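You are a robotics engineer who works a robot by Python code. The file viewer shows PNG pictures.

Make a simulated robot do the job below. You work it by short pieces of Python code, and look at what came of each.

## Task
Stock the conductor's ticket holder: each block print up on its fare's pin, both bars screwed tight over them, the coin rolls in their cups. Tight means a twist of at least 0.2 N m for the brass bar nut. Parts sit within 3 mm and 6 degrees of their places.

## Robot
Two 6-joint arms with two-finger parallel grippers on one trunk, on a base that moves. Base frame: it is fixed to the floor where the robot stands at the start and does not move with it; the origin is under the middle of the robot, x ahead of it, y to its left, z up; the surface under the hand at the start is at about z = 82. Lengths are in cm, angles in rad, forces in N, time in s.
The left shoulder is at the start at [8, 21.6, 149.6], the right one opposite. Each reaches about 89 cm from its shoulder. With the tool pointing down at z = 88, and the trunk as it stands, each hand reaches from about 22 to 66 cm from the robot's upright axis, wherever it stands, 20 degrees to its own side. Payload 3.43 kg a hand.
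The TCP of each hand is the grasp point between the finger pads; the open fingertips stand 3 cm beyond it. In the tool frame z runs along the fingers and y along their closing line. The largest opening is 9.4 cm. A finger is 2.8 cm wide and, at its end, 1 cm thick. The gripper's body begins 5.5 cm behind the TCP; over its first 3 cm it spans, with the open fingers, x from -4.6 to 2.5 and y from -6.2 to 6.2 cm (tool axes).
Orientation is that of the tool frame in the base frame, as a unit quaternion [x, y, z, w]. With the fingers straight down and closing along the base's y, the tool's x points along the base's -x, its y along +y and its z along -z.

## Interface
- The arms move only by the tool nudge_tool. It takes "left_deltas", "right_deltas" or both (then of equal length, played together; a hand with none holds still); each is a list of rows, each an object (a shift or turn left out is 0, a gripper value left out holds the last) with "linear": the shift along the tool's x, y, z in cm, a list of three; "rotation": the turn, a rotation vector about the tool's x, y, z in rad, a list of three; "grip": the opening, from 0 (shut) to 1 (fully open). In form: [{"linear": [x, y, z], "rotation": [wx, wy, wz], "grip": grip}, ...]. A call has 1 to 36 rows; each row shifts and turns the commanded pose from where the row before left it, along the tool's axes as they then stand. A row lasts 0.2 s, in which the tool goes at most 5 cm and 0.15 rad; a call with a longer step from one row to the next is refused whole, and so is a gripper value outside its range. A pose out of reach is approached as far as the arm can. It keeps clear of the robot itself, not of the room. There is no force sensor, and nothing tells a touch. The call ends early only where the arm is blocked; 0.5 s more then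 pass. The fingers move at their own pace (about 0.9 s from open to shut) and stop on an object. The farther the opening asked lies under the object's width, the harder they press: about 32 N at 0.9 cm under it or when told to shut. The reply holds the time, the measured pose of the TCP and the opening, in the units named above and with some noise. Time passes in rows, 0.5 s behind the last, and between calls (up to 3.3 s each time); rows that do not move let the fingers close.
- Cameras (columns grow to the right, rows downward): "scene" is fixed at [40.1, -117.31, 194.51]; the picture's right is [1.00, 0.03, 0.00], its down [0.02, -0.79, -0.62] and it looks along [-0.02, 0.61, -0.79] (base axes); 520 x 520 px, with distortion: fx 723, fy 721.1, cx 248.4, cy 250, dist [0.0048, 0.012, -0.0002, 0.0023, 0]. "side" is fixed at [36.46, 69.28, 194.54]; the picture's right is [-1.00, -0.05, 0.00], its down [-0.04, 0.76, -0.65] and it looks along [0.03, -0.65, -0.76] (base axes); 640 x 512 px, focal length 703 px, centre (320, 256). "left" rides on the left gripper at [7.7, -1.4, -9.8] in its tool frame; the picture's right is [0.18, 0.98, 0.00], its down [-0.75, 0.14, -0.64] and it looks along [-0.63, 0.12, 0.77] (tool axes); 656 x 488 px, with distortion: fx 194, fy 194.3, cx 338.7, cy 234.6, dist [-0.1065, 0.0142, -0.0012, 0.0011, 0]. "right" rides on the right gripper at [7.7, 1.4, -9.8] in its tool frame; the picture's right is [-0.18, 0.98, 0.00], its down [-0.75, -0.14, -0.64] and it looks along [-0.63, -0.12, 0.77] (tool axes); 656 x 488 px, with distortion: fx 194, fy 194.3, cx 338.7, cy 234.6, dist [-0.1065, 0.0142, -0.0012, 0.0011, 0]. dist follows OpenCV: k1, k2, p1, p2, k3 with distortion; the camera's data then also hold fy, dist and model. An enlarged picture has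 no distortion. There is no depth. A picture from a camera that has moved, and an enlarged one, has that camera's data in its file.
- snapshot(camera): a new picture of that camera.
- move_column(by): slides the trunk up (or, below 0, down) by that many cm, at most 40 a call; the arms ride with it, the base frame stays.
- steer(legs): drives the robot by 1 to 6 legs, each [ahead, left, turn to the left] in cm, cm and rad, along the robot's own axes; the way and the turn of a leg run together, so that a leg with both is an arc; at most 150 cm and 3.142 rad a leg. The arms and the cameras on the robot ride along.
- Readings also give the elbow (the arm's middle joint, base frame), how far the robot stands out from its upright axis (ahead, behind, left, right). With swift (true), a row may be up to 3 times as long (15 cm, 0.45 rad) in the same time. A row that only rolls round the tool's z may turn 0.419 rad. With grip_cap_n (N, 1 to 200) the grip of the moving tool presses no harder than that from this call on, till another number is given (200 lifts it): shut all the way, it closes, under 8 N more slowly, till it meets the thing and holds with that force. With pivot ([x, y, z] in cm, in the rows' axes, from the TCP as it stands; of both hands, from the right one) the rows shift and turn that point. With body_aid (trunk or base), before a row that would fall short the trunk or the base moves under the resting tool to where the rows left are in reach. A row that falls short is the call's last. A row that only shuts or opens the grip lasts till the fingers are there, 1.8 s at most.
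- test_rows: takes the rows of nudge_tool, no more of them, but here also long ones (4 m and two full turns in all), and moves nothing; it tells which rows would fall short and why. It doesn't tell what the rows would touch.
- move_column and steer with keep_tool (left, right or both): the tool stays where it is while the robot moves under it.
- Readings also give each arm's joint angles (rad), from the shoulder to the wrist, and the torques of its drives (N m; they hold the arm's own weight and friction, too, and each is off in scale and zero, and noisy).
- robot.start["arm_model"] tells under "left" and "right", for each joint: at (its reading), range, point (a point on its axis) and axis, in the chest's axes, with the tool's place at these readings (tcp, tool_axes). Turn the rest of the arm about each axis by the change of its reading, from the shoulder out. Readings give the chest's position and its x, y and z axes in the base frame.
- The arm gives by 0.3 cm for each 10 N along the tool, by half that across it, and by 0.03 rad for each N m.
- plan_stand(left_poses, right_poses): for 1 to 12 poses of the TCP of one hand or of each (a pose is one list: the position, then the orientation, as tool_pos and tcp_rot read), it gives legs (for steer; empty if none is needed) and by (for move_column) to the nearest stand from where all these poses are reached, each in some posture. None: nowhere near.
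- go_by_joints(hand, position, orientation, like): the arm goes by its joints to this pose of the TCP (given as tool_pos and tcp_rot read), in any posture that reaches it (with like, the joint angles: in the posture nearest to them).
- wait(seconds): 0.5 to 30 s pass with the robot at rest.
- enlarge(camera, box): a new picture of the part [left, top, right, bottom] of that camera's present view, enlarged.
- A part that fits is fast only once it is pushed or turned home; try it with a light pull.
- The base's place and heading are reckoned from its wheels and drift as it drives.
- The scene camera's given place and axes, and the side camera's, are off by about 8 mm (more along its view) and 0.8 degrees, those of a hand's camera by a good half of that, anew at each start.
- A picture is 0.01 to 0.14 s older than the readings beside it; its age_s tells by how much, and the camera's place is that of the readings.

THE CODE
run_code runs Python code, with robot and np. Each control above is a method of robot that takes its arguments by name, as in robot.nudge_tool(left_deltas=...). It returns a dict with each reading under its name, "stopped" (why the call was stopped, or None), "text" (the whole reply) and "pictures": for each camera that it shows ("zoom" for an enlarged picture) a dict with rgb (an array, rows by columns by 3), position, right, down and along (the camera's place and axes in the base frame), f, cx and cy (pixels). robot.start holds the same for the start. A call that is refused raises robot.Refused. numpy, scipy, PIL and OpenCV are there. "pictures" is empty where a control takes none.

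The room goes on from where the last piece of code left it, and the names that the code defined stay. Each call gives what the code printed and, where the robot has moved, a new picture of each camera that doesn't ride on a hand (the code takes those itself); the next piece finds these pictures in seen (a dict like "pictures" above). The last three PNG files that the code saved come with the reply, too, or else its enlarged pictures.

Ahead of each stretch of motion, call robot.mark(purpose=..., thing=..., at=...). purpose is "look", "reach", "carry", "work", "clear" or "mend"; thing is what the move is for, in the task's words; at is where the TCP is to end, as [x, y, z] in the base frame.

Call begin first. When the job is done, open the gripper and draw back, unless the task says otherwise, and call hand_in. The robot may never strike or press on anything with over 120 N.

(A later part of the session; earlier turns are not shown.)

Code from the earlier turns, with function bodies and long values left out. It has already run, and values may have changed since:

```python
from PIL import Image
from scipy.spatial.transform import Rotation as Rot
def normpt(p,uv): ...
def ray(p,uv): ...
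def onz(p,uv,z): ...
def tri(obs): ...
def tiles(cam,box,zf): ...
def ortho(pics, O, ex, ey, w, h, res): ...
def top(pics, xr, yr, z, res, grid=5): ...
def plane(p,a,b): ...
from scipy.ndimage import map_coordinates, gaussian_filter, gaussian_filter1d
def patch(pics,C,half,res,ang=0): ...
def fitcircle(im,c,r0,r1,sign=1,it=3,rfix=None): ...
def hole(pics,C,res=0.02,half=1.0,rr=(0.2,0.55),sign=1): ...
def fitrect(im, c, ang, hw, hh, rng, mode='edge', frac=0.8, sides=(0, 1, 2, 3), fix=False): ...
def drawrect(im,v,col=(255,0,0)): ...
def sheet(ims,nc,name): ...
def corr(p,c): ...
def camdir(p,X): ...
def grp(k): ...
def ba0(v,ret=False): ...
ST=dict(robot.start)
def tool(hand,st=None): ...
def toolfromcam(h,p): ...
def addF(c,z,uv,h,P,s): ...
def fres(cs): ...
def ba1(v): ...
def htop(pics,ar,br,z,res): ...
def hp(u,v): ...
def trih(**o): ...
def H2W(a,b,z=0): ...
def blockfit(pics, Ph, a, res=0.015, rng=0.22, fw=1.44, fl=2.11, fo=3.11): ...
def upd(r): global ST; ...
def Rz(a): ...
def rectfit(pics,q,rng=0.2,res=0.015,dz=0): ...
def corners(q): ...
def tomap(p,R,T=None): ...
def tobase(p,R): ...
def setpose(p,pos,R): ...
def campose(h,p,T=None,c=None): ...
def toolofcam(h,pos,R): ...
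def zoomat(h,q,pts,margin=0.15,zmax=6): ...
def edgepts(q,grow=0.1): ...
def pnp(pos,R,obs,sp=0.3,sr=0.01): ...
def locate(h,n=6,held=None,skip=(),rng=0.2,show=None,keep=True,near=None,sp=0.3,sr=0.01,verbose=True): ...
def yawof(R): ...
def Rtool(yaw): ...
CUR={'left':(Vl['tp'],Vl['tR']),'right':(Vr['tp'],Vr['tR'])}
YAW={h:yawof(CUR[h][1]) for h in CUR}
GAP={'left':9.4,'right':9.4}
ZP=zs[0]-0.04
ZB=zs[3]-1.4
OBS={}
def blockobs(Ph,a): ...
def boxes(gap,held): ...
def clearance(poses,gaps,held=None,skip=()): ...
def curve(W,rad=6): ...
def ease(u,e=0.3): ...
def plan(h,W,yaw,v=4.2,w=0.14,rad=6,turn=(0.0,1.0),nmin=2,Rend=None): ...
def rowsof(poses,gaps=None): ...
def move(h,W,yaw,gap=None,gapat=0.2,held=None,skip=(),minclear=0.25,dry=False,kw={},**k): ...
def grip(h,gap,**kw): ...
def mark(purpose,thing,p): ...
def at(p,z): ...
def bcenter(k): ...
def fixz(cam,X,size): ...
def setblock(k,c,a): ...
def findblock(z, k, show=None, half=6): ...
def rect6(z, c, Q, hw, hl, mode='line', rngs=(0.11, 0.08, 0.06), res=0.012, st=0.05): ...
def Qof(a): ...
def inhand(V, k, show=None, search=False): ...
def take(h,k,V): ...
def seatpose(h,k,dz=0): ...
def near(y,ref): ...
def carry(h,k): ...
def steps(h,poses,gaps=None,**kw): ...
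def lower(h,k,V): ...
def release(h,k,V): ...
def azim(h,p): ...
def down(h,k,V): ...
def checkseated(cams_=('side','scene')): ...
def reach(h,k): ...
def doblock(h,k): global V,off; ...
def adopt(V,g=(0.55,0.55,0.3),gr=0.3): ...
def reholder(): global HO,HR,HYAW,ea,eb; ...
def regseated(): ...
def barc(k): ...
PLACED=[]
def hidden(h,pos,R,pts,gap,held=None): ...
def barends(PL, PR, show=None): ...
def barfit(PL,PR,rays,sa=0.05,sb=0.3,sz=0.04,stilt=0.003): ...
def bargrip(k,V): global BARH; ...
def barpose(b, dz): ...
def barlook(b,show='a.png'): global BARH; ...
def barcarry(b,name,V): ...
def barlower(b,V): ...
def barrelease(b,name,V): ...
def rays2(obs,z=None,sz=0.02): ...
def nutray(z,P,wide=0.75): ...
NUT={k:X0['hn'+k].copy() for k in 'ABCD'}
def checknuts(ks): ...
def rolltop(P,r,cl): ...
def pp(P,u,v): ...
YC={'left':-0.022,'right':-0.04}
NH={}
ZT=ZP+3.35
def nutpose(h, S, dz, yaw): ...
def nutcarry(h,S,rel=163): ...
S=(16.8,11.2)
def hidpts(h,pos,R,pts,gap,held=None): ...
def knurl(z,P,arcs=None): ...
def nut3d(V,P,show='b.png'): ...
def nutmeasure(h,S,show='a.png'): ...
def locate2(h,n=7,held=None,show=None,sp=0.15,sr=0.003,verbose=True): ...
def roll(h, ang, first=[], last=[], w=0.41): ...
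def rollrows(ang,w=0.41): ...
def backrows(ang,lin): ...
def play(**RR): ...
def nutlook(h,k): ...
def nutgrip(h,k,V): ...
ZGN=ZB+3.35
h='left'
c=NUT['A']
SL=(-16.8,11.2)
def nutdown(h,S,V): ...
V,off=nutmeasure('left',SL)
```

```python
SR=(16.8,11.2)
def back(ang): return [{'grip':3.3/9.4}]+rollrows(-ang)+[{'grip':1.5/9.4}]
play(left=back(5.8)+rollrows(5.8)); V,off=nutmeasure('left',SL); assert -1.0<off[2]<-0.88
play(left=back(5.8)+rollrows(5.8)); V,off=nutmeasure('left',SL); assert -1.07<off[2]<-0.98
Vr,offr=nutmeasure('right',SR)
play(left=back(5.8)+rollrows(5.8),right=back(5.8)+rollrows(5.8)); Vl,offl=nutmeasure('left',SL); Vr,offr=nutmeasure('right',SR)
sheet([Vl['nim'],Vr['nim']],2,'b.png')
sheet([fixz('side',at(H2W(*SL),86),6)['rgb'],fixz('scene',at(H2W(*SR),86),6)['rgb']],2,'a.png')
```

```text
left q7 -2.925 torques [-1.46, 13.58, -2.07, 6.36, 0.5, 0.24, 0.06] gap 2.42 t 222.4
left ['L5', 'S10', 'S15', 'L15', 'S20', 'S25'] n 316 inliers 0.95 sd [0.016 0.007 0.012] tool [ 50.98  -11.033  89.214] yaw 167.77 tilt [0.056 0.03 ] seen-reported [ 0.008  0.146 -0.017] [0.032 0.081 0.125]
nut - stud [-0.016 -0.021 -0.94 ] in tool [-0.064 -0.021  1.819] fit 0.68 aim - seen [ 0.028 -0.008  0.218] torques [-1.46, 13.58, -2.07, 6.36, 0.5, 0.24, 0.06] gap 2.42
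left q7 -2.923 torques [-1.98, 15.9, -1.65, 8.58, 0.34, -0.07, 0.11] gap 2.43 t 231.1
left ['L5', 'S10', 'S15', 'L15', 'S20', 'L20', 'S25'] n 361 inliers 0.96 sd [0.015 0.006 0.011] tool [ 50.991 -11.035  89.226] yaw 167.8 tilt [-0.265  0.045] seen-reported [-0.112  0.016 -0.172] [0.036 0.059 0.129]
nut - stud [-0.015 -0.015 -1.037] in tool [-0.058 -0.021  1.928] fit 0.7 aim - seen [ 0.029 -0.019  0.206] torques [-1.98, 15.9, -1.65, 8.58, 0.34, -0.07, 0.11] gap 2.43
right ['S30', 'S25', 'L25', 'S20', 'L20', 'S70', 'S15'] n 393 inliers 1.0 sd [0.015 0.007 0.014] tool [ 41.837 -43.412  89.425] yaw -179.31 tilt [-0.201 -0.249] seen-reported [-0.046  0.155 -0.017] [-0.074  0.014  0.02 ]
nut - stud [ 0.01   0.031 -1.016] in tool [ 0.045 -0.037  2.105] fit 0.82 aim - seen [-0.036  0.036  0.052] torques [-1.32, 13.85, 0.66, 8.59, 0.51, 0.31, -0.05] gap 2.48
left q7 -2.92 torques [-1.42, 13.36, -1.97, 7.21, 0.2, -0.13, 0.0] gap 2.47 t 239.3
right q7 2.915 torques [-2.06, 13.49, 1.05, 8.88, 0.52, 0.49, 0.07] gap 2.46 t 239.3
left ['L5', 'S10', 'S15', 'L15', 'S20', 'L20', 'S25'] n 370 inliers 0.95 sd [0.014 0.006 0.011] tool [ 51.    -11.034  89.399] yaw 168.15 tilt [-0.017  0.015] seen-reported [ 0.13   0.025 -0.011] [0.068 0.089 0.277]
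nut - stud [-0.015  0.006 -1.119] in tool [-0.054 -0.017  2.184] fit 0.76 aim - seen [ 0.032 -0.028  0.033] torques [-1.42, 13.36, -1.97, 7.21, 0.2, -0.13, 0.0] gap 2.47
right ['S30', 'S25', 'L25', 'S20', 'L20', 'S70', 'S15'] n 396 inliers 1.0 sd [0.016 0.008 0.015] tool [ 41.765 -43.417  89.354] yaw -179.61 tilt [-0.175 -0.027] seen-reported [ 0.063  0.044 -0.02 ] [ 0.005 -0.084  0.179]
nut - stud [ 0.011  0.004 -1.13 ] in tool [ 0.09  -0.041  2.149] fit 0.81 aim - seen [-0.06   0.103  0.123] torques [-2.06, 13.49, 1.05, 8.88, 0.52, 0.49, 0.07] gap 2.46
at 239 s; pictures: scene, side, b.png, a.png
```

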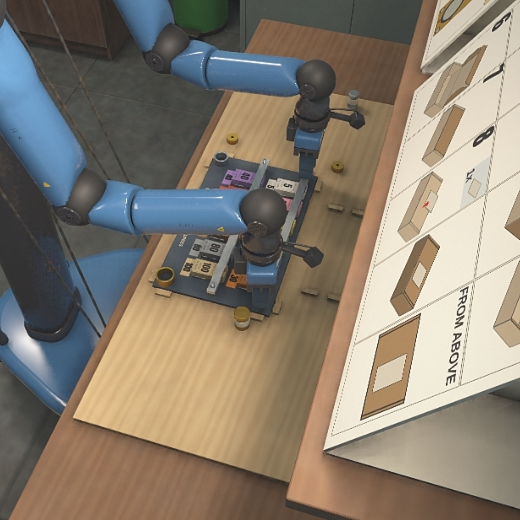

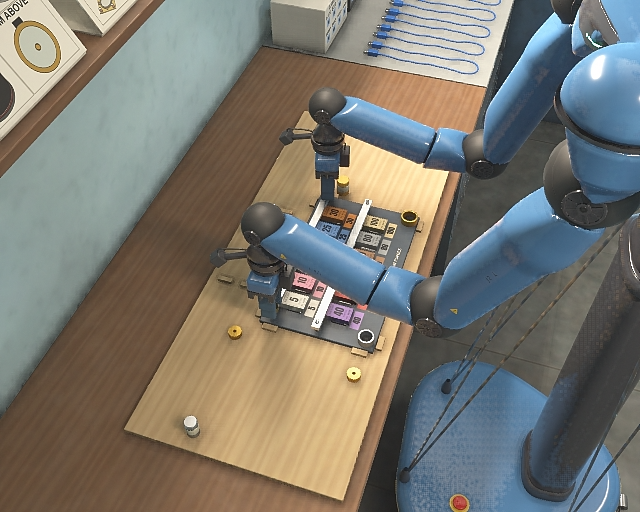

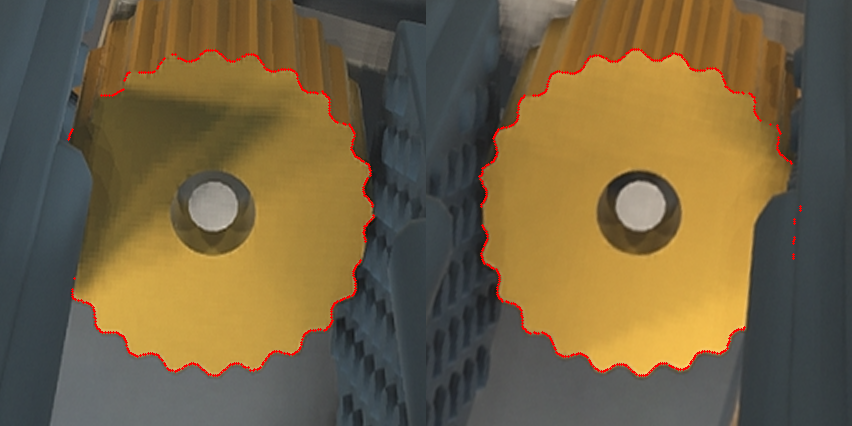

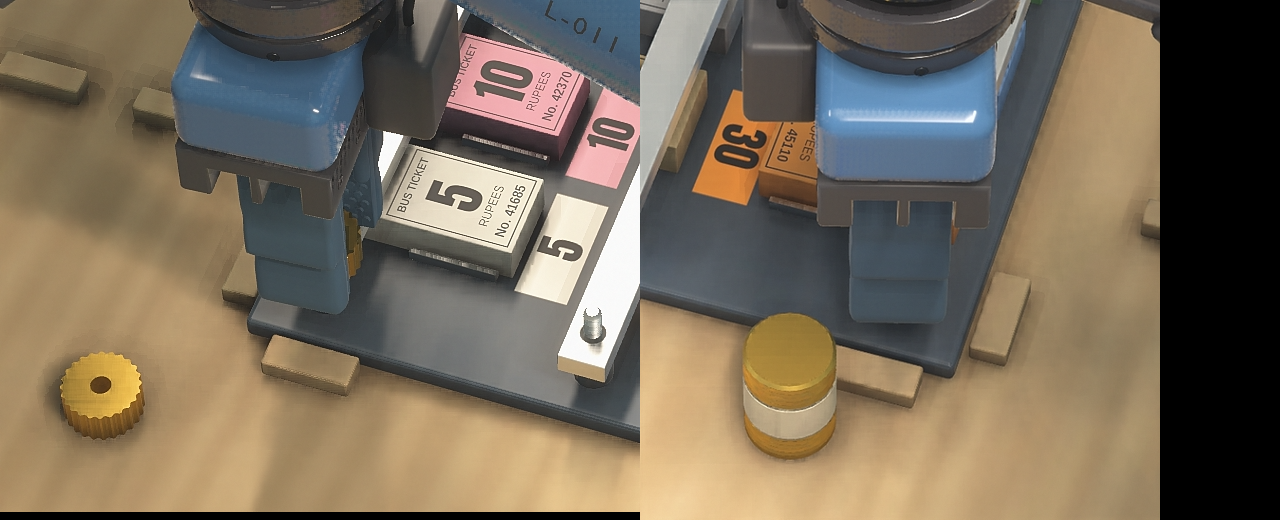

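```python
SG={'right':1,'left':-1}
def tq(h): return SG[h]*ST[h+'_joint torques'][6]
def phase(h):
    p=robot.snapshot(camera=h)['pictures'][h]; pos,R=campose(h,p); tp,tR=toolofcam(h,pos,R); P=tp+tR@NH[h]
    z=setpose(zoomat(h,setpose(p,pos,R),P+np.array([[-2,-2,0],[2,2,0],[2,-2,0],[-2,2,0]])),pos,R)
    X,r0,A,fr,im=knurl(z,P); res=0.008; im,back_=patch([z],X,1.7,res,yawof(tR)); n=im.shape[0]//2
    th=np.linspace(0,2*np.pi,720,endpoint=False); f=gaussian_filter(im.astype(float),(1.2,1.2,0)); rs=np.arange(r0-.12,r0+.12,0.004)/res
    pr=np.stack([map_coordinates(f[...,j],[n+np.sin(th)[:,None]*rs,n+np.cos(th)[:,None]*rs],order=1) for j in range(3)],-1)
    rr=rs[np.linalg.norm(np.gradient(pr,axis=1),axis=2).argmax(1)]*res-r0; m=np.abs(np.sin(th))>0.7
    return round(float(np.degrees(np.angle((rr*np.exp(24j*th))[m].sum()))/24),2)
mark('work','brass bar nuts',CUR['right'][0])
play(left=back(5.8)+rollrows(1.0),right=back(5.8)+rollrows(1.0)); done=1.0
print([(h,tq(h),phase(h)) for h in SG])
while done<5.3 and max(tq('left'),tq('right'))<0.22:
    rr=[{'rotation':[0,0,0.3]}]*2; play(left=rr,right=rr); done+=0.6; print(round(done,1),[(h,tq(h),phase(h)) for h in SG])
Vl,offl=nutmeasure('left',SL); Vr,offr=nutmeasure('right',SR); sheet([Vl['nim'],Vr['nim']],2,'b.png')
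```

```text
left q7 1.874 torques [-2.01, 11.74, -1.62, 4.92, 0.44, -0.45, 0.14] gap 2.46 t 245.6
right q7 -1.888 torques [-1.57, 11.93, 1.0, 7.25, 0.44, 0.11, 0.08] gap 2.47 t 245.6
[('right', 0.08, 2.55), ('left', -0.14, 4.31)]
left q7 1.283 torques [-1.52, 11.87, -2.44, 3.97, 0.24, 0.14, -0.07] gap 2.46 t 246.4
right q7 -1.292 torques [-1.11, 11.48, 0.95, 6.78, 0.38, -0.65, 0.11] gap 2.47 t 246.4
1.6 [('right', 0.11, 2.63), ('left', 0.07, 4.75)]
left q7 0.686 torques [-0.88, 11.68, -2.28, 4.59, 0.2, 0.29, -0.06] gap 2.46 t 247.3
right q7 -0.696 torques [-0.64, 10.21, 1.02, 6.87, 0.26, -0.97, 0.21] gap 2.47 t 247.3
2.2 [('right', 0.21, 2.93), ('left', 0.06, 5.19)]
left q7 0.077 torques [-1.96, 12.57, -1.91, 5.39, 0.79, 0.16, 0.07] gap 2.46 t 248.2
right q7 -0.098 torques [-2.07, 11.01, 1.23, 7.22, 0.58, -0.41, 0.35] gap 2.5 t 248.2
2.8 [('right', 0.35, -2.28), ('left', -0.07, 3.63)]
left ['S5', 'L5', 'S10', 'L10', 'S15', 'L15', 'S20'] n 609 inliers 0.96 sd [0.004 0.004 0.01 ] tool [ 50.852 -10.961  89.489] yaw -20.23 tilt [0.216 0.188] seen-reported [0.063 0.121 0.009] [0.011 0.036 0.214]
nut - stud [-0.017  0.013 -1.145] in tool [-0.108 -0.015  2.299] fit 0.54 aim - seen [ 0.062  0.134 -0.057] torques [-1.96, 12.57, -1.91, 5.39, 0.79, 0.16, 0.07] gap 2.46
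right ['S30', 'L30', 'S25', 'S100', 'L25', 'S80', 'S20'] n 512 inliers 0.98 sd [0.007 0.003 0.012] tool [ 41.875 -43.343  89.519] yaw -7.03 tilt [ 0.452 -0.253] seen-reported [-0.047  0.052  0.09 ] [-0.087  0.019  0.219]
nut - stud [ 0.018  0.004 -1.133] in tool [ 0.043 -0.036  2.316] fit 0.55 aim - seen [ 0.041  0.017 -0.042] torques [-2.07, 11.01, 1.23, 7.22, 0.58, -0.41, 0.35] gap 2.5
at 248 s; pictures: scene, side, a.png, b.png
```

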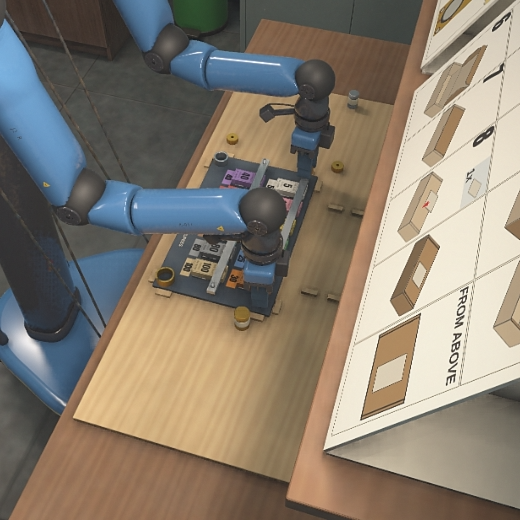

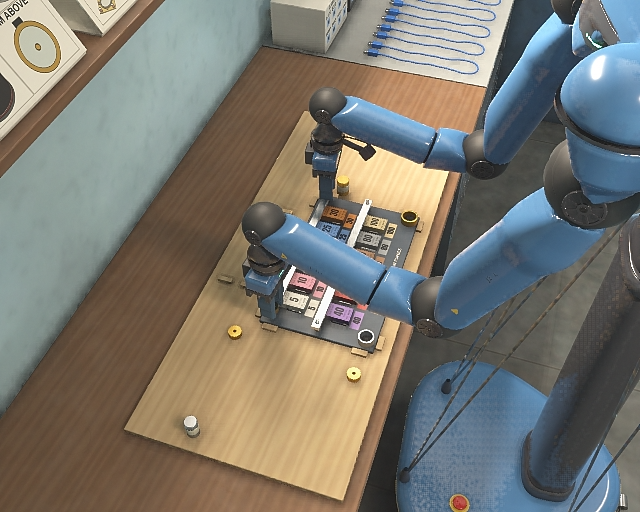

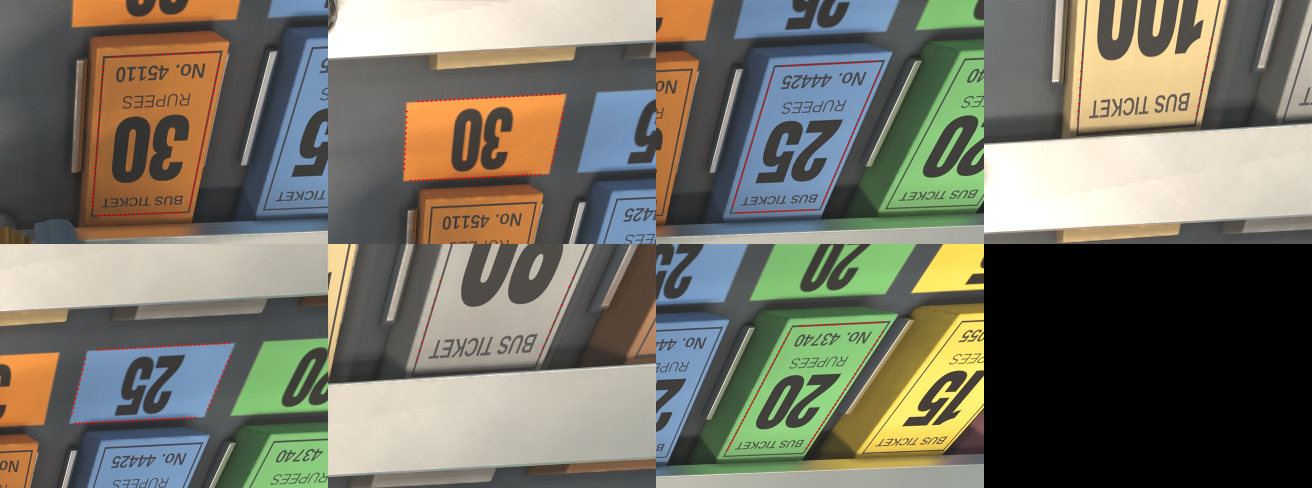

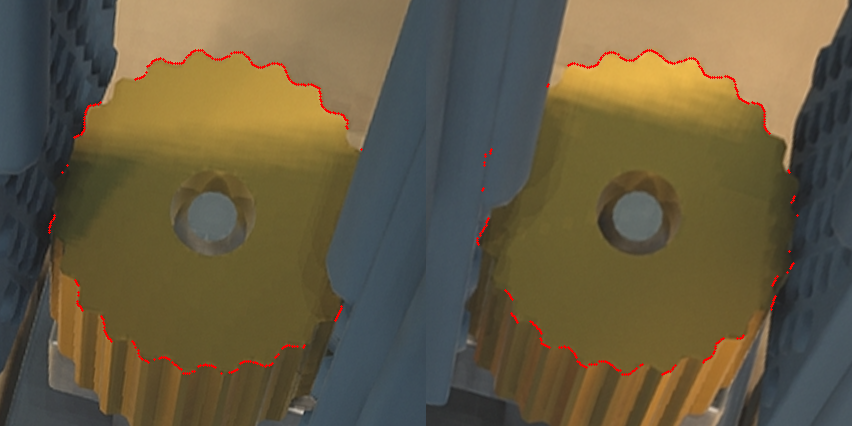

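```python
Z0={'right':0.0,'left':0.07}
def tq(h): return round(SG[h]*(ST[h+'_joint torques'][6]-Z0[h]),2)
dl=2.8
while dl<5.4 and tq('left')<0.3:
    play(left=[{'rotation':[0,0,0.3]}]*2); dl+=0.6; print(round(dl,1),[(h,tq(h),phase(h),ST[h+'_finger_gap']) for h in SG])
Vl,offl=nutmeasure('left',SL); Vr,offr=nutmeasure('right',SR); sheet([Vl['nim'],Vr['nim']],2,'b.png')
```

```text
left q7 -0.515 torques [-1.98, 12.12, -1.99, 4.57, 0.54, -0.37, -0.18] gap 2.51 t 249.2
3.4 [('right', 0.21, -2.35, 2.49), ('left', 0.25, -6.25, 2.51)]
left q7 -1.11 torques [-1.77, 9.98, -2.05, 4.81, 0.43, -0.43, -0.15] gap 2.51 t 249.9
4.0 [('right', 0.25, -2.35, 2.49), ('left', 0.22, 4.65, 2.51)]
left q7 -1.71 torques [-0.75, 12.04, -1.62, 4.83, 0.1, -0.14, -0.06] gap 2.48 t 250.7
4.6 [('right', 0.12, -2.36, 2.49), ('left', 0.13, 0.39, 2.48)]
left q7 -2.309 torques [-1.45, 12.57, -1.75, 5.76, 0.31, 0.13, -0.25] gap 2.48 t 251.6
5.2 [('right', -0.05, -2.34, 2.49), ('left', 0.32, -3.78, 2.48)]
left ['S5'] n 49 inliers 1.0 sd [0.041 0.019 0.052] tool [ 50.901 -11.082  89.44 ] yaw -157.22 tilt [0.209 0.293] seen-reported [0.153 0.083 0.037] [-0.008  0.008  0.066]
nut - stud [-0.004  0.03  -1.133] in tool [ 0.075 -0.02   2.239] fit 0.54 aim - seen [-0.041  0.055 -0.008] torques [-1.45, 12.57, -1.75, 5.76, 0.31, 0.13, -0.25] gap 2.48
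right ['S30', 'L30', 'S25', 'S100', 'L25', 'S80', 'S20'] n 515 inliers 0.98 sd [0.006 0.003 0.012] tool [ 41.873 -43.338  89.531] yaw -7.46 tilt [ 0.418 -0.377] seen-reported [0.079 0.117 0.024] [-0.078 -0.003 -0.004]
nut - stud [ 0.023  0.    -1.115] in tool [ 0.044 -0.039  2.311] fit 0.52 aim - seen [ 0.045  0.021 -0.054] torques [-1.59, 11.07, 0.88, 7.32, 0.83, -0.31, -0.05] gap 2.49
at 252 s; pictures: scene, side, a.png, b.png
```

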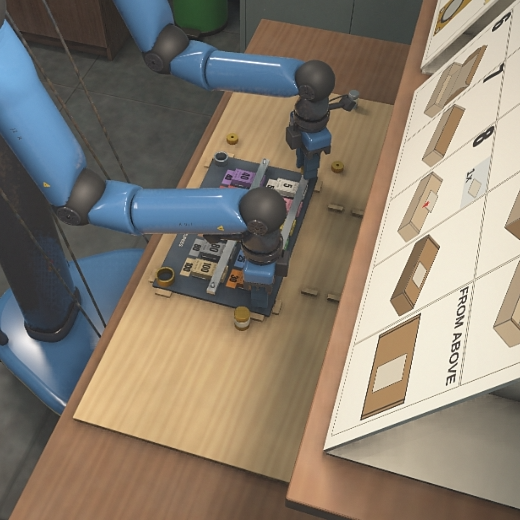

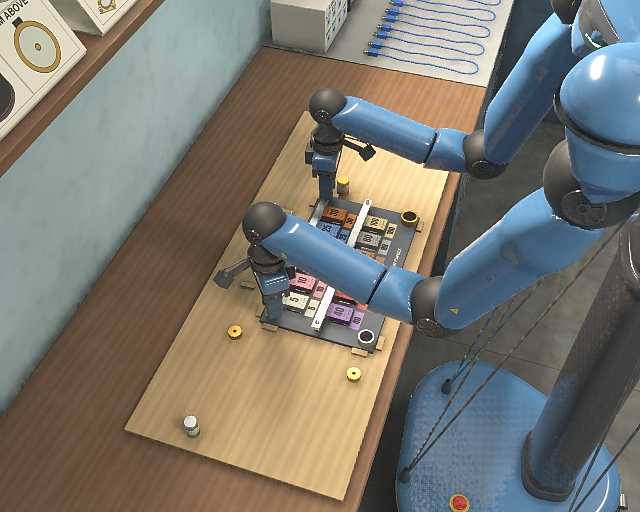

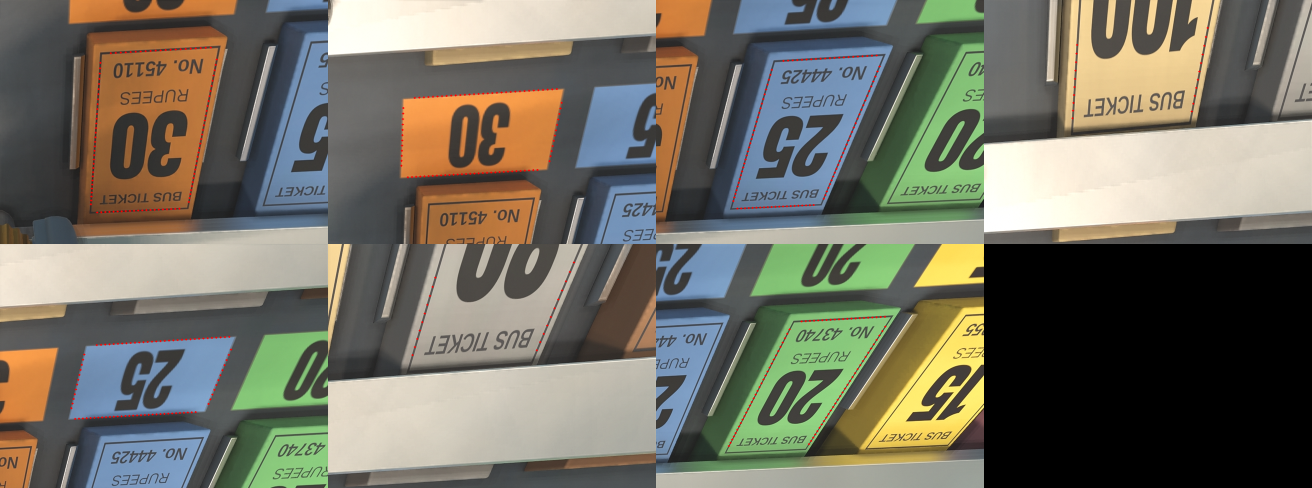

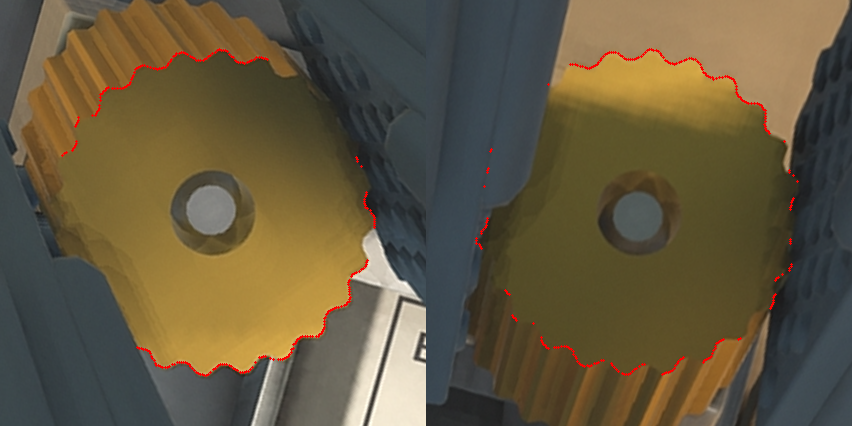

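```python
ph0={h:phase(h) for h in SG}; q0={h:ST[h+'_joint angles'][6] for h in SG}
rr=[{'grip':0.0},{'rotation':[0,0,0.22]},{'rotation':[0,0,0.22]}]
play(left=rr,right=rr)
for h in SG: print(h,'torque',tq(h),'phase change',round((phase(h)-ph0[h]+7.5)%15-7.5,2),'if the nut stood',round((-np.degrees(abs(ST[h+'_joint angles'][6]-q0[h]))+7.5)%15-7.5,2))
Vl,offl=nutmeasure('left',SL); Vr,offr=nutmeasure('right',SR); sheet([Vl['nim'],Vr['nim']],2,'b.png')
```

```text
left q7 -2.754 torques [-1.34, 12.02, -1.77, 5.87, 0.28, 0.03, -0.11] gap 2.39 t 252.8
right q7 0.34 torques [-1.82, 11.29, 0.65, 7.3, 0.39, -0.05, 0.26] gap 2.46 t 252.8
right torque 0.26 phase change 6.77 if the nut stood 5.31
left torque 0.18 phase change 4.73 if the nut stood 4.5
left ['S5', 'L5', 'S10', 'S15', 'S20', 'S25'] n 161 inliers 0.99 sd [0.018 0.014 0.021] tool [ 50.892 -11.031  89.462] yaw 177.55 tilt [0.234 0.131] seen-reported [0.066 0.212 0.063] [ 0.087 -0.014  0.15 ]
nut - stud [-0.015  0.024 -1.13 ] in tool [ 0.066 -0.017  2.258] fit 0.6 aim - seen [ 0.006  0.078 -0.03 ] torques [-1.34, 12.02, -1.77, 5.87, 0.28, 0.03, -0.11] gap 2.39
right ['S30', 'L30', 'S25', 'S100', 'L25', 'S20', 'L20'] n 528 inliers 0.96 sd [0.006 0.003 0.013] tool [ 41.808 -43.308  89.516] yaw -32.2 tilt [ 0.037 -0.197] seen-reported [-0.011  0.045  0.081] [-0.11   0.131  0.079]
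nut - stud [ 0.015 -0.006 -1.102] in tool [-0.057 -0.038  2.284] fit 0.52 aim - seen [ 0.056  0.092 -0.039] torques [-1.82, 11.29, 0.65, 7.3, 0.39, -0.05, 0.26] gap 2.46
at 253 s; pictures: scene, side, a.png, b.png
```

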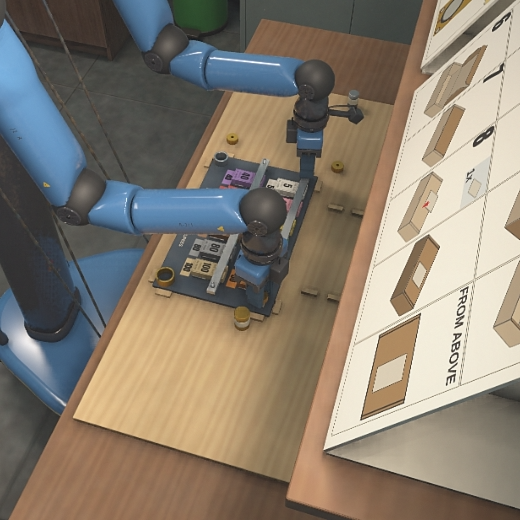

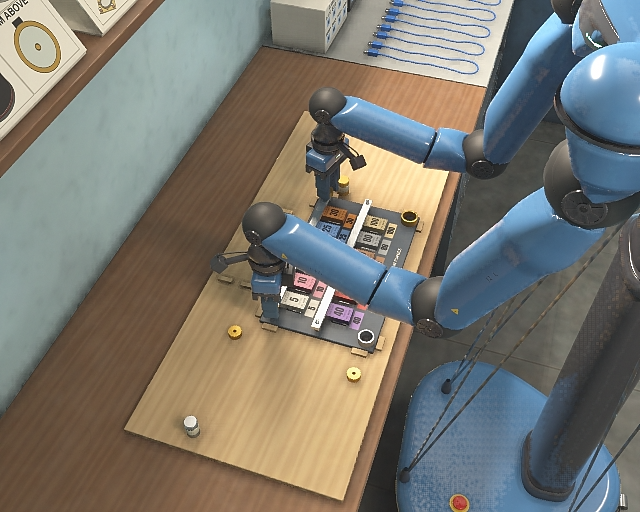

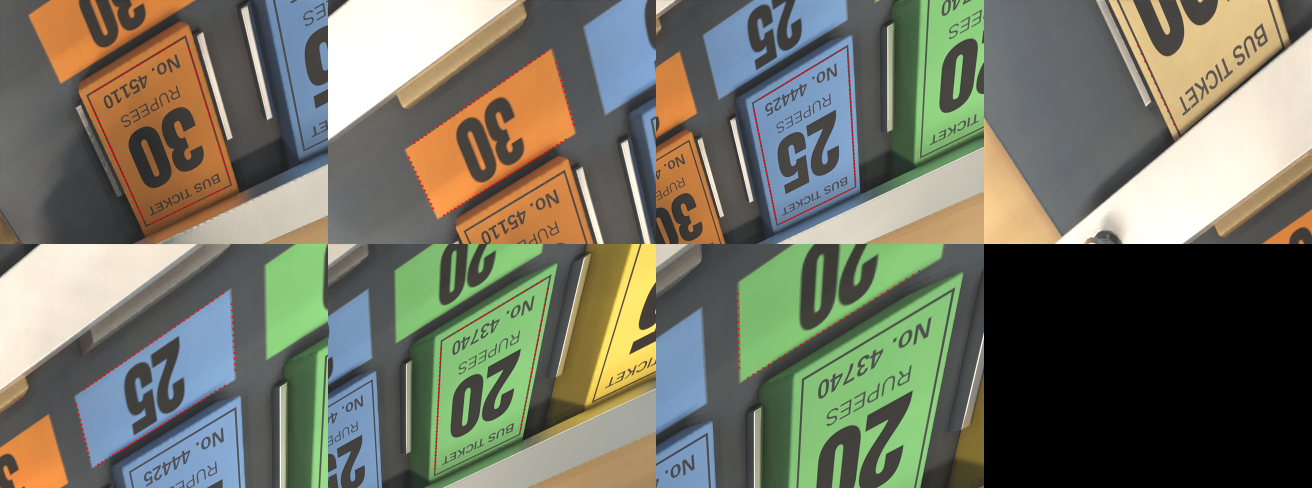

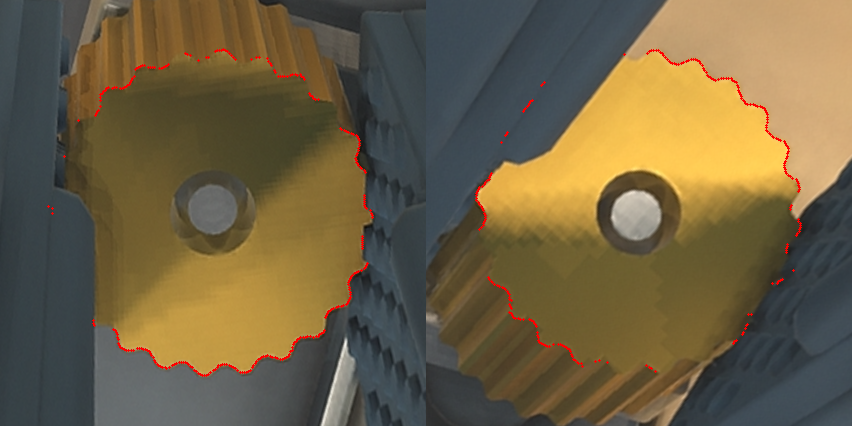

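```python
def nutobs(S): OBS['nut%g_%g'%S]=[(*H2W(*S)[:2],1.3,ZP+3.45)]; PLACED.append(((S[0],S[1],2.8),(1.3,1.3,0.65)))
mark('clear','brass bar nuts',at(CUR['right'][0],93))
play(left=[{'grip':3.6/9.4}],right=[{'grip':3.6/9.4}]); nutobs(SL); nutobs(SR)
p0=CUR['right'][0]; pk=np.array([27,-66,93.]); mark('clear','brass bar nut',pk)
move('right',[at(p0,93),pk],np.radians(58),rad=2.5,turn=(0.1,1.0),minclear=0.15)
checknuts('BC'); h='left'; c=NUT['B']; p0=CUR[h][0]
mark('reach','brass bar nut',at(c,ZGN))
move(h,[at(p0,91.8),at(c,91.8),at(c,ZGN+2.2)],np.radians(-130),gap=4.2,gapat=0.4,rad=2.0,turn=(0.1,0.97),minclear=0.15)
reholder(); regseated()
V=nutlook(h,'B')
sheet([fixz('side',at(H2W(*SL),86),6)['rgb'],fixz('scene',at(H2W(*SR),86),6)['rgb']],2,'a.png')
```

```text
left q7 -2.763 torques [-0.27, 11.85, -1.65, 5.57, 0.06, -0.06, 0.07] gap 3.61 t 254.0
right q7 0.351 torques [-0.46, 13.35, 1.1, 7.76, -0.05, 0.04, 0.0] gap 3.61 t 254.0
right rows 15 clear (0.5, 'nut16.8_11.2', 1) read-aim [-0.095 -0.096 -0.02 ] gap 3.61 t 257.2 chest z 139.98
B side [-0.  0.] True | B scene [ 0.01 -0.  ] True | C side [0. 0.] True | C scene [ 0.01 -0.01] True | 
left rows 9 clear (0.47, 'nut-16.8_11.2', 1) read-aim [-0.033  0.052  0.043] gap 4.2 t 259.4 chest z 139.98
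holder 14 shift [-0.002  0.008  0.   ] -0.106 rms 0.0065
10 1 [-0.03  0.08] -0.21 cams differ 0.0 | 15 1 [0.08 0.1 ] -0.02 cams differ 0.0 | 20 2 [0.07 0.  ] 0.02 cams differ 0.014 | 60 hidden | 100 1 [0.01 0.04] 0.68 cams differ 0.0 | 30 2 [ 0.03 -0.06] 0.11 cams differ 0.017 | 25 2 [ 0.01 -0.05] 0.18 cams differ 0.023 | 80 1 [0.08 0.06] -0.04 cams differ 0.0 | 70 2 [-0.   -0.02] 0.04 cams differ 0.005 | 50 1 [ 0.03 -0.02] 0.09 cams differ 0.0 | 40 2 [-0.08 -0.07] -0.04 cams differ 0.013 | 5 1 [-0.08 -0.07] 0.13 cams differ 0.0 | 
left [] n 0 inliers 0 sd None tool [57.801 -6.966 88.446] yaw -129.86 tilt [-0.016 -0.043] seen-reported [0. 0. 0.] [0. 0. 0.]
nut seen at [-0.043 -0.055 -0.107] fit 0.99 in tool [-0.088  0.024  4.352]
tool-aim [0.039 0.086 0.017]
at 259 s; pictures: scene, side, b.png, a.png
```

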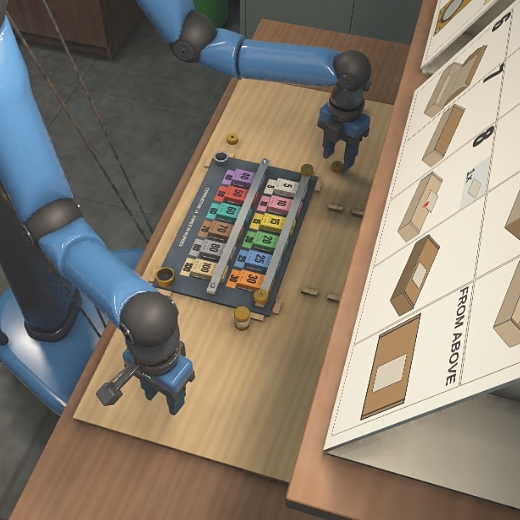

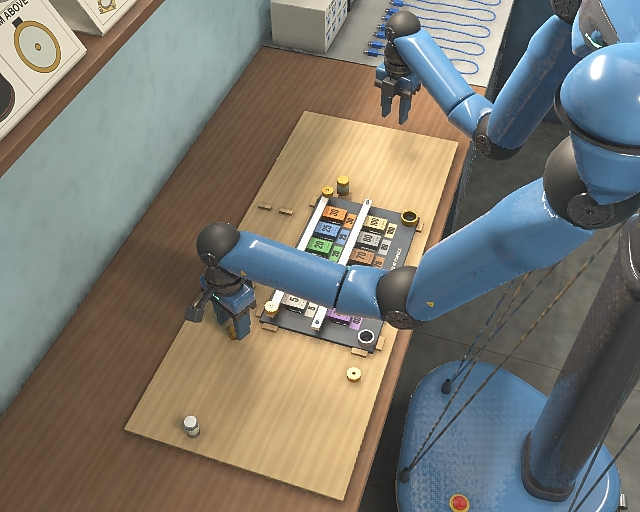

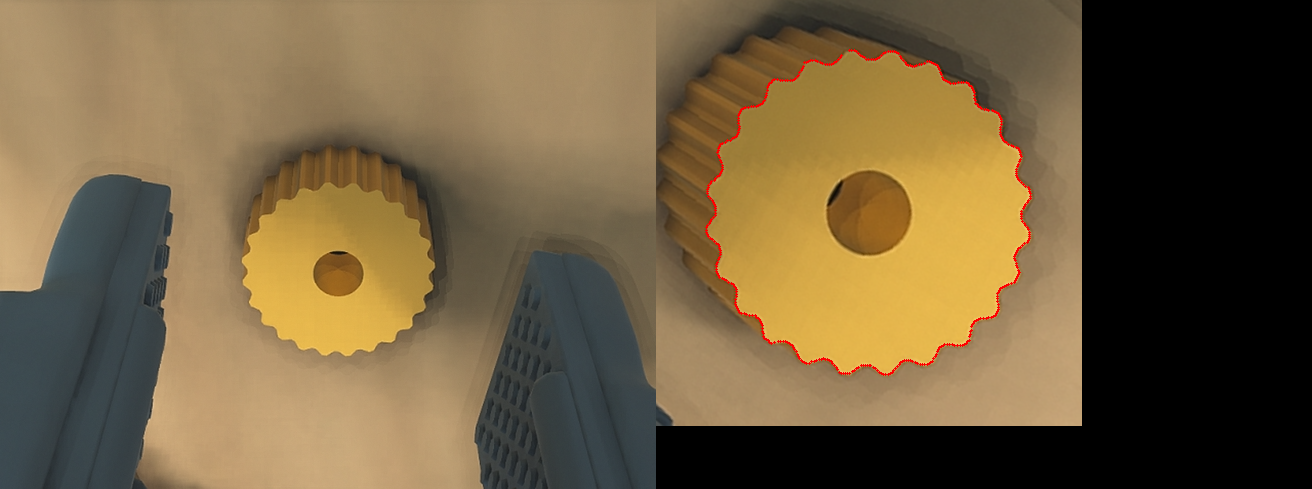

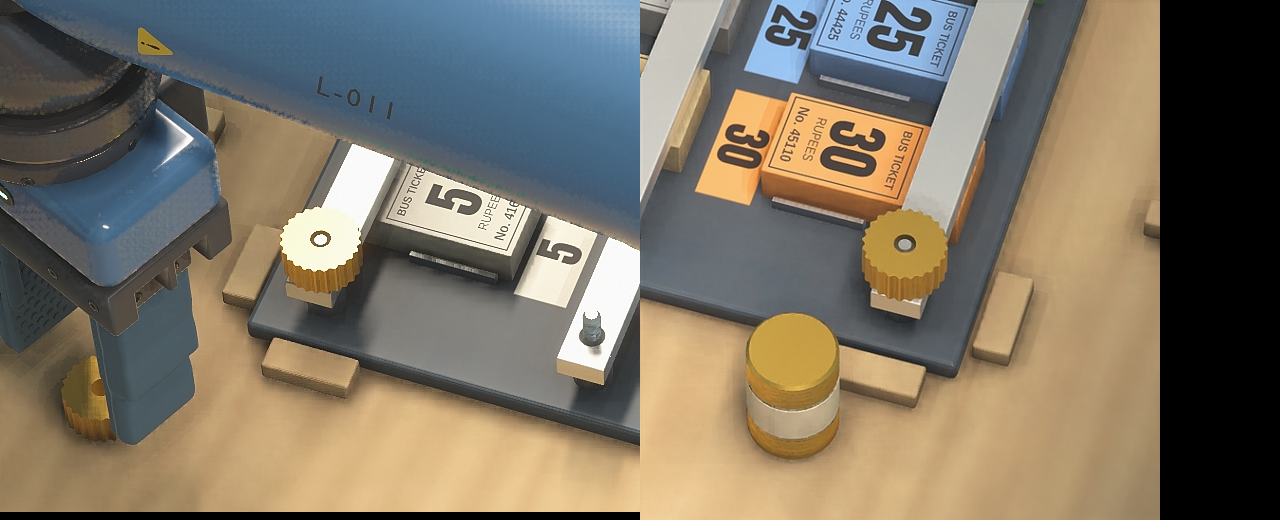

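```python
V=nutgrip('left','B',V)
FR=(16.8,2.0); FL_=(-16.8,2.0)
V,off=nutcarry('left',FR,48)
```

```text
gap 2.46 None
in hand [ 0.06  -0.017  2.143] 0.58
left rows 20 clear (0.54, 'stud16.8_2', 20) read-aim [-0.134 -0.19  -0.188] gap 2.46 t 265.4 chest z 139.98
left ['S100', 'L100', 'S80', 'L25', 'S25', 'L80', 'S70'] n 545 inliers 0.98 sd [0.005 0.003 0.01 ] tool [ 33.02  -41.069  90.762] yaw -15.98 tilt [0.06 0.2 ] seen-reported [ 0.183 -0.142  0.041] [-0.019 -0.108  0.042]
nut - stud [0.183 0.05  0.297] in tool [ 0.054 -0.015  2.13 ] fit 0.68 aim - seen [-0.193 -0.043  0.216] torques [-0.99, 15.53, -1.63, 5.31, 0.12, -0.19, 0.08] gap 2.46
at 265 s; pictures: scene, side, a.png, b.png
```

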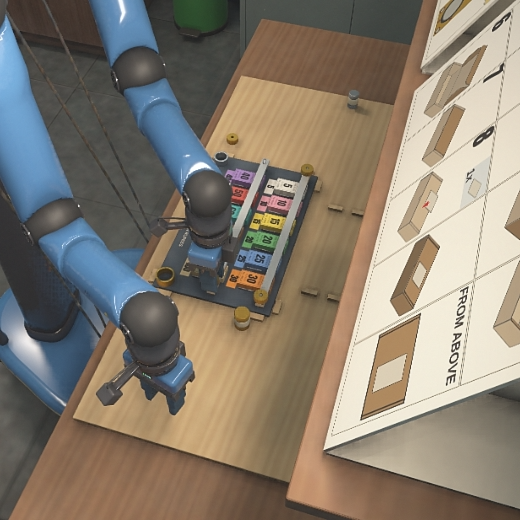

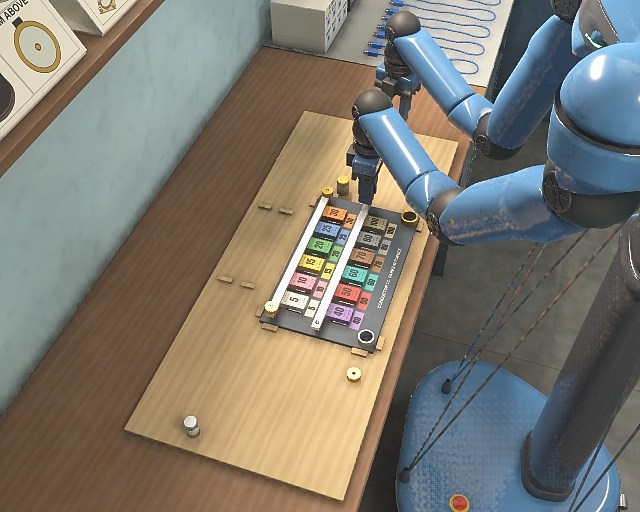

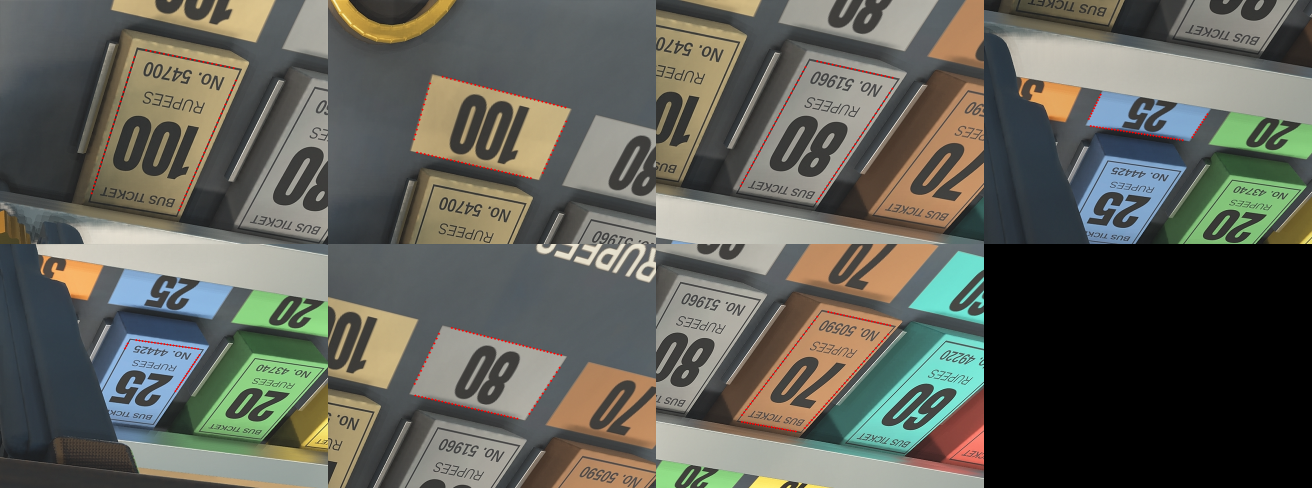

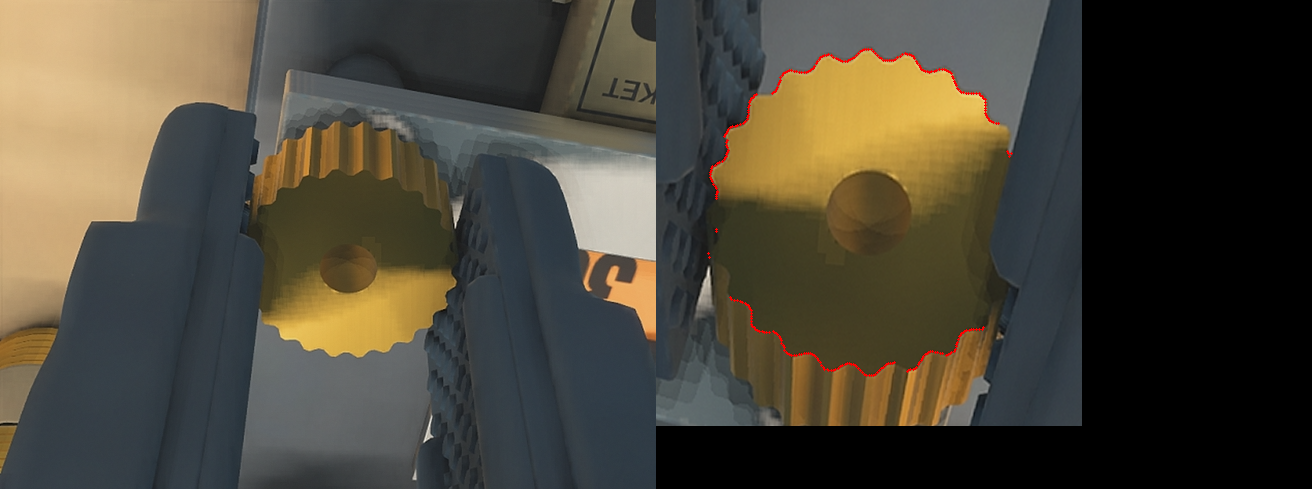

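```python
h='left'; adopt(V,g=(0.8,0.8,0.6),gr=0.3); y=YAW[h]
steps(h,[nutpose(h,FR,0.28,y)])
V,off=nutmeasure(h,FR)
assert np.hypot(*off[:2])<0.16
adopt(V,g=(0.6,0.6,0.5),gr=0.3); y=YAW[h]
steps(h,[nutpose(h,FR,d,y) for d in(0.12,-0.12,-0.45,-0.72,-0.84)])
V,off=nutmeasure(h,FR)
```

```text
left ['S100', 'L100', 'S80', 'L25', 'S25', 'L80', 'S70'] n 549 inliers 1.0 sd [0.004 0.003 0.01 ] tool [ 33.026 -40.902  90.742] yaw -16.02 tilt [0.085 0.151] seen-reported [-0.071 -0.011  0.024] [-0.162 -0.065  0.088]
nut - stud [0.024 0.011 0.28 ] in tool [ 0.055 -0.016  2.127] fit 0.67 aim - seen [-0.029 -0.011  0.002] torques [-0.44, 15.69, -1.68, 4.78, 0.07, -0.12, 0.09] gap 2.46
left ['S100', 'L100', 'S80', 'L25', 'S25', 'L80', 'S70'] n 546 inliers 0.98 sd [0.004 0.003 0.009] tool [ 33.024 -40.89   89.713] yaw -15.99 tilt [0.134 0.156] seen-reported [-0.031  0.037  0.059] [-0.011 -0.018 -0.03 ]
nut - stud [ 0.012  0.003 -0.747] in tool [ 0.06  -0.016  2.125] fit 0.64 aim - seen [-0.019 -0.004 -0.09 ] torques [-1.91, 14.6, -2.28, 5.04, 0.43, -0.05, 0.06] gap 2.46
at 267 s; pictures: scene, side, a.png, b.png
```

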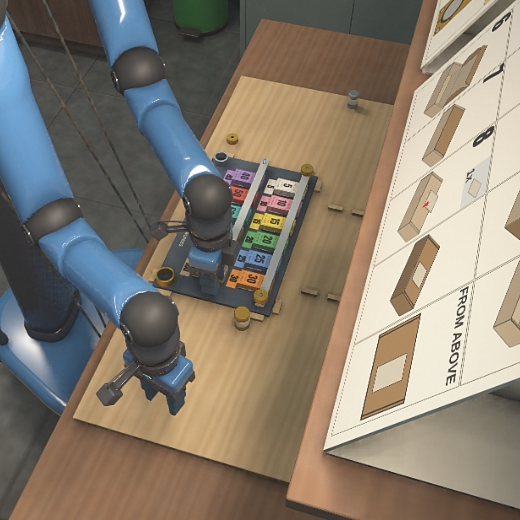

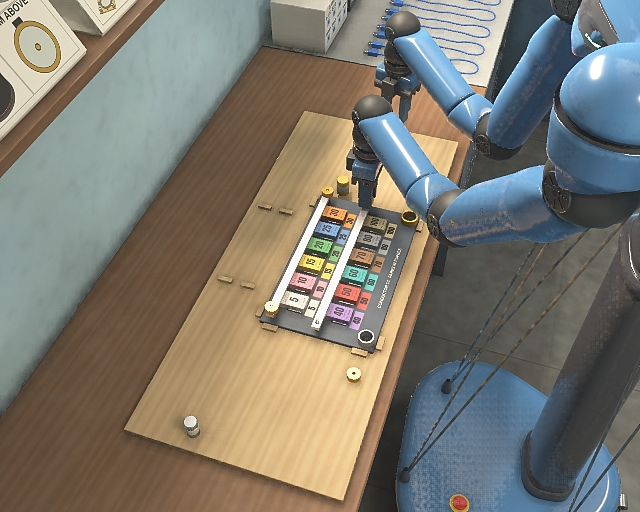

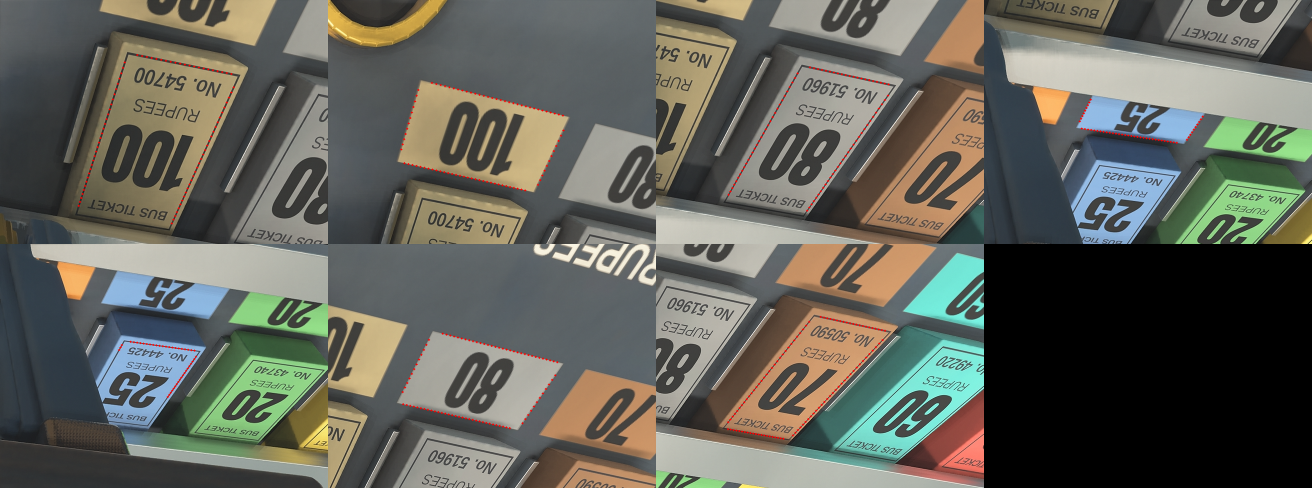

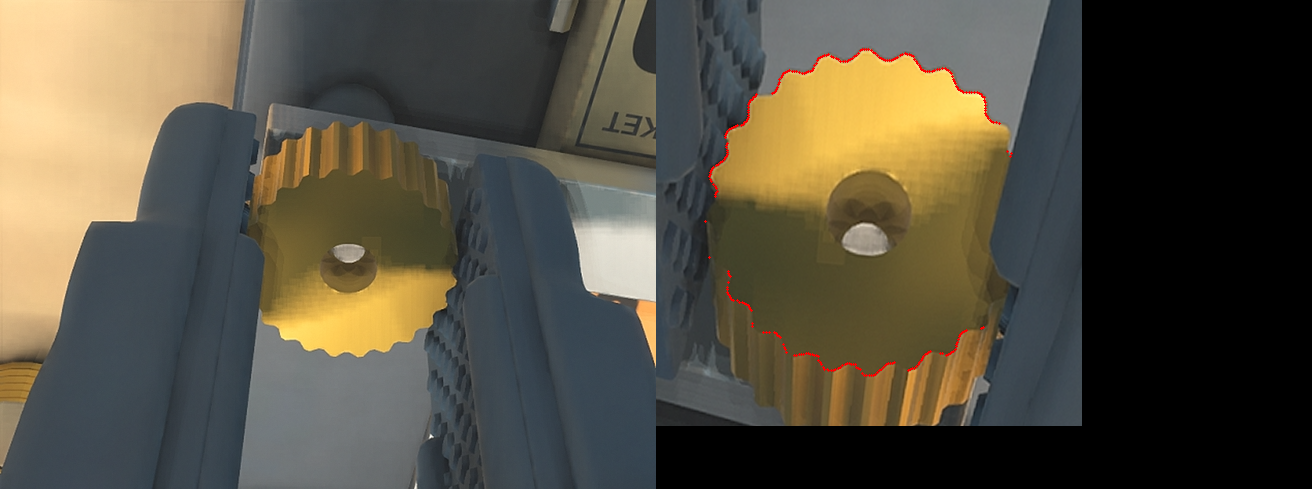

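```python
mark('clear','brass bar nut',at(CUR[h][0],92.5)); adopt(V,g=(0.3,0.3,0),gr=0.2); grip(h,3.6)
OBS['nut16.8_2']=[(*H2W(*FR)[:2],1.3,ZT+0.46)]
c=NUT['C']; p0=CUR[h][0]; checknuts('C')
mark('reach','brass bar nut',at(c,ZGN))
move(h,[at(p0,92.5),at(c,92.5),at(c,ZGN+2.2)],np.radians(82),gap=4.2,gapat=0.4,rad=2.3,turn=(0.1,0.97),minclear=0.15)
V=nutlook(h,'C'); V=nutgrip(h,'C',V)
V,off=nutcarry(h,FL_,165)
Image.fromarray(fixz('scene',at(H2W(*FR),86),6)['rgb']).save('c.png')
```

```text
gap 3.58
C side [-0.  0.] True | C scene [ 0.01 -0.01] True | 
left rows 17 clear (0.47, 'nut16.8_2', 2) read-aim [-0.054  0.205  0.173] gap 4.19 t 271.8 chest z 139.98
left ['L40'] n 20 inliers 1.0 sd [0.033 0.023 0.119] tool [34.867  1.335 88.609] yaw 82.31 tilt [-0.095 -0.039] seen-reported [ 0.018  0.053 -0.044] [ 0.02  -0.004  0.011]
nut seen at [ 0.009  0.025 -0.011] fit 0.9 in tool [ 0.109 -0.059  4.417]
tool-aim [-0.036  0.119  0.083]
gap 2.47 None
in hand [-0.062 -0.02   2.136] 0.56
left rows 10 clear (0.54, 'stud-16.8_2', 10) read-aim [-0.004  0.023 -0.071] gap 2.47 t 276.3 chest z 139.98
left ['L5', 'S40', 'S5', 'S50', 'L40', 'L10', 'S10'] n 445 inliers 0.99 sd [0.004 0.004 0.01 ] tool [42.091 -8.629 90.899] yaw 137.68 tilt [-0.004  0.11 ] seen-reported [ 0.04  -0.09  -0.067] [ 0.11  -0.135 -0.017]
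nut - stud [ 0.046 -0.053  0.426] in tool [-0.06  -0.017  2.139] fit 0.81 aim - seen [-0.046  0.051  0.072] torques [-0.19, 8.98, -2.47, 5.24, 0.06, -0.15, 0.01] gap 2.47
at 276 s; pictures: scene, side, a.png, b.png, c.png
```

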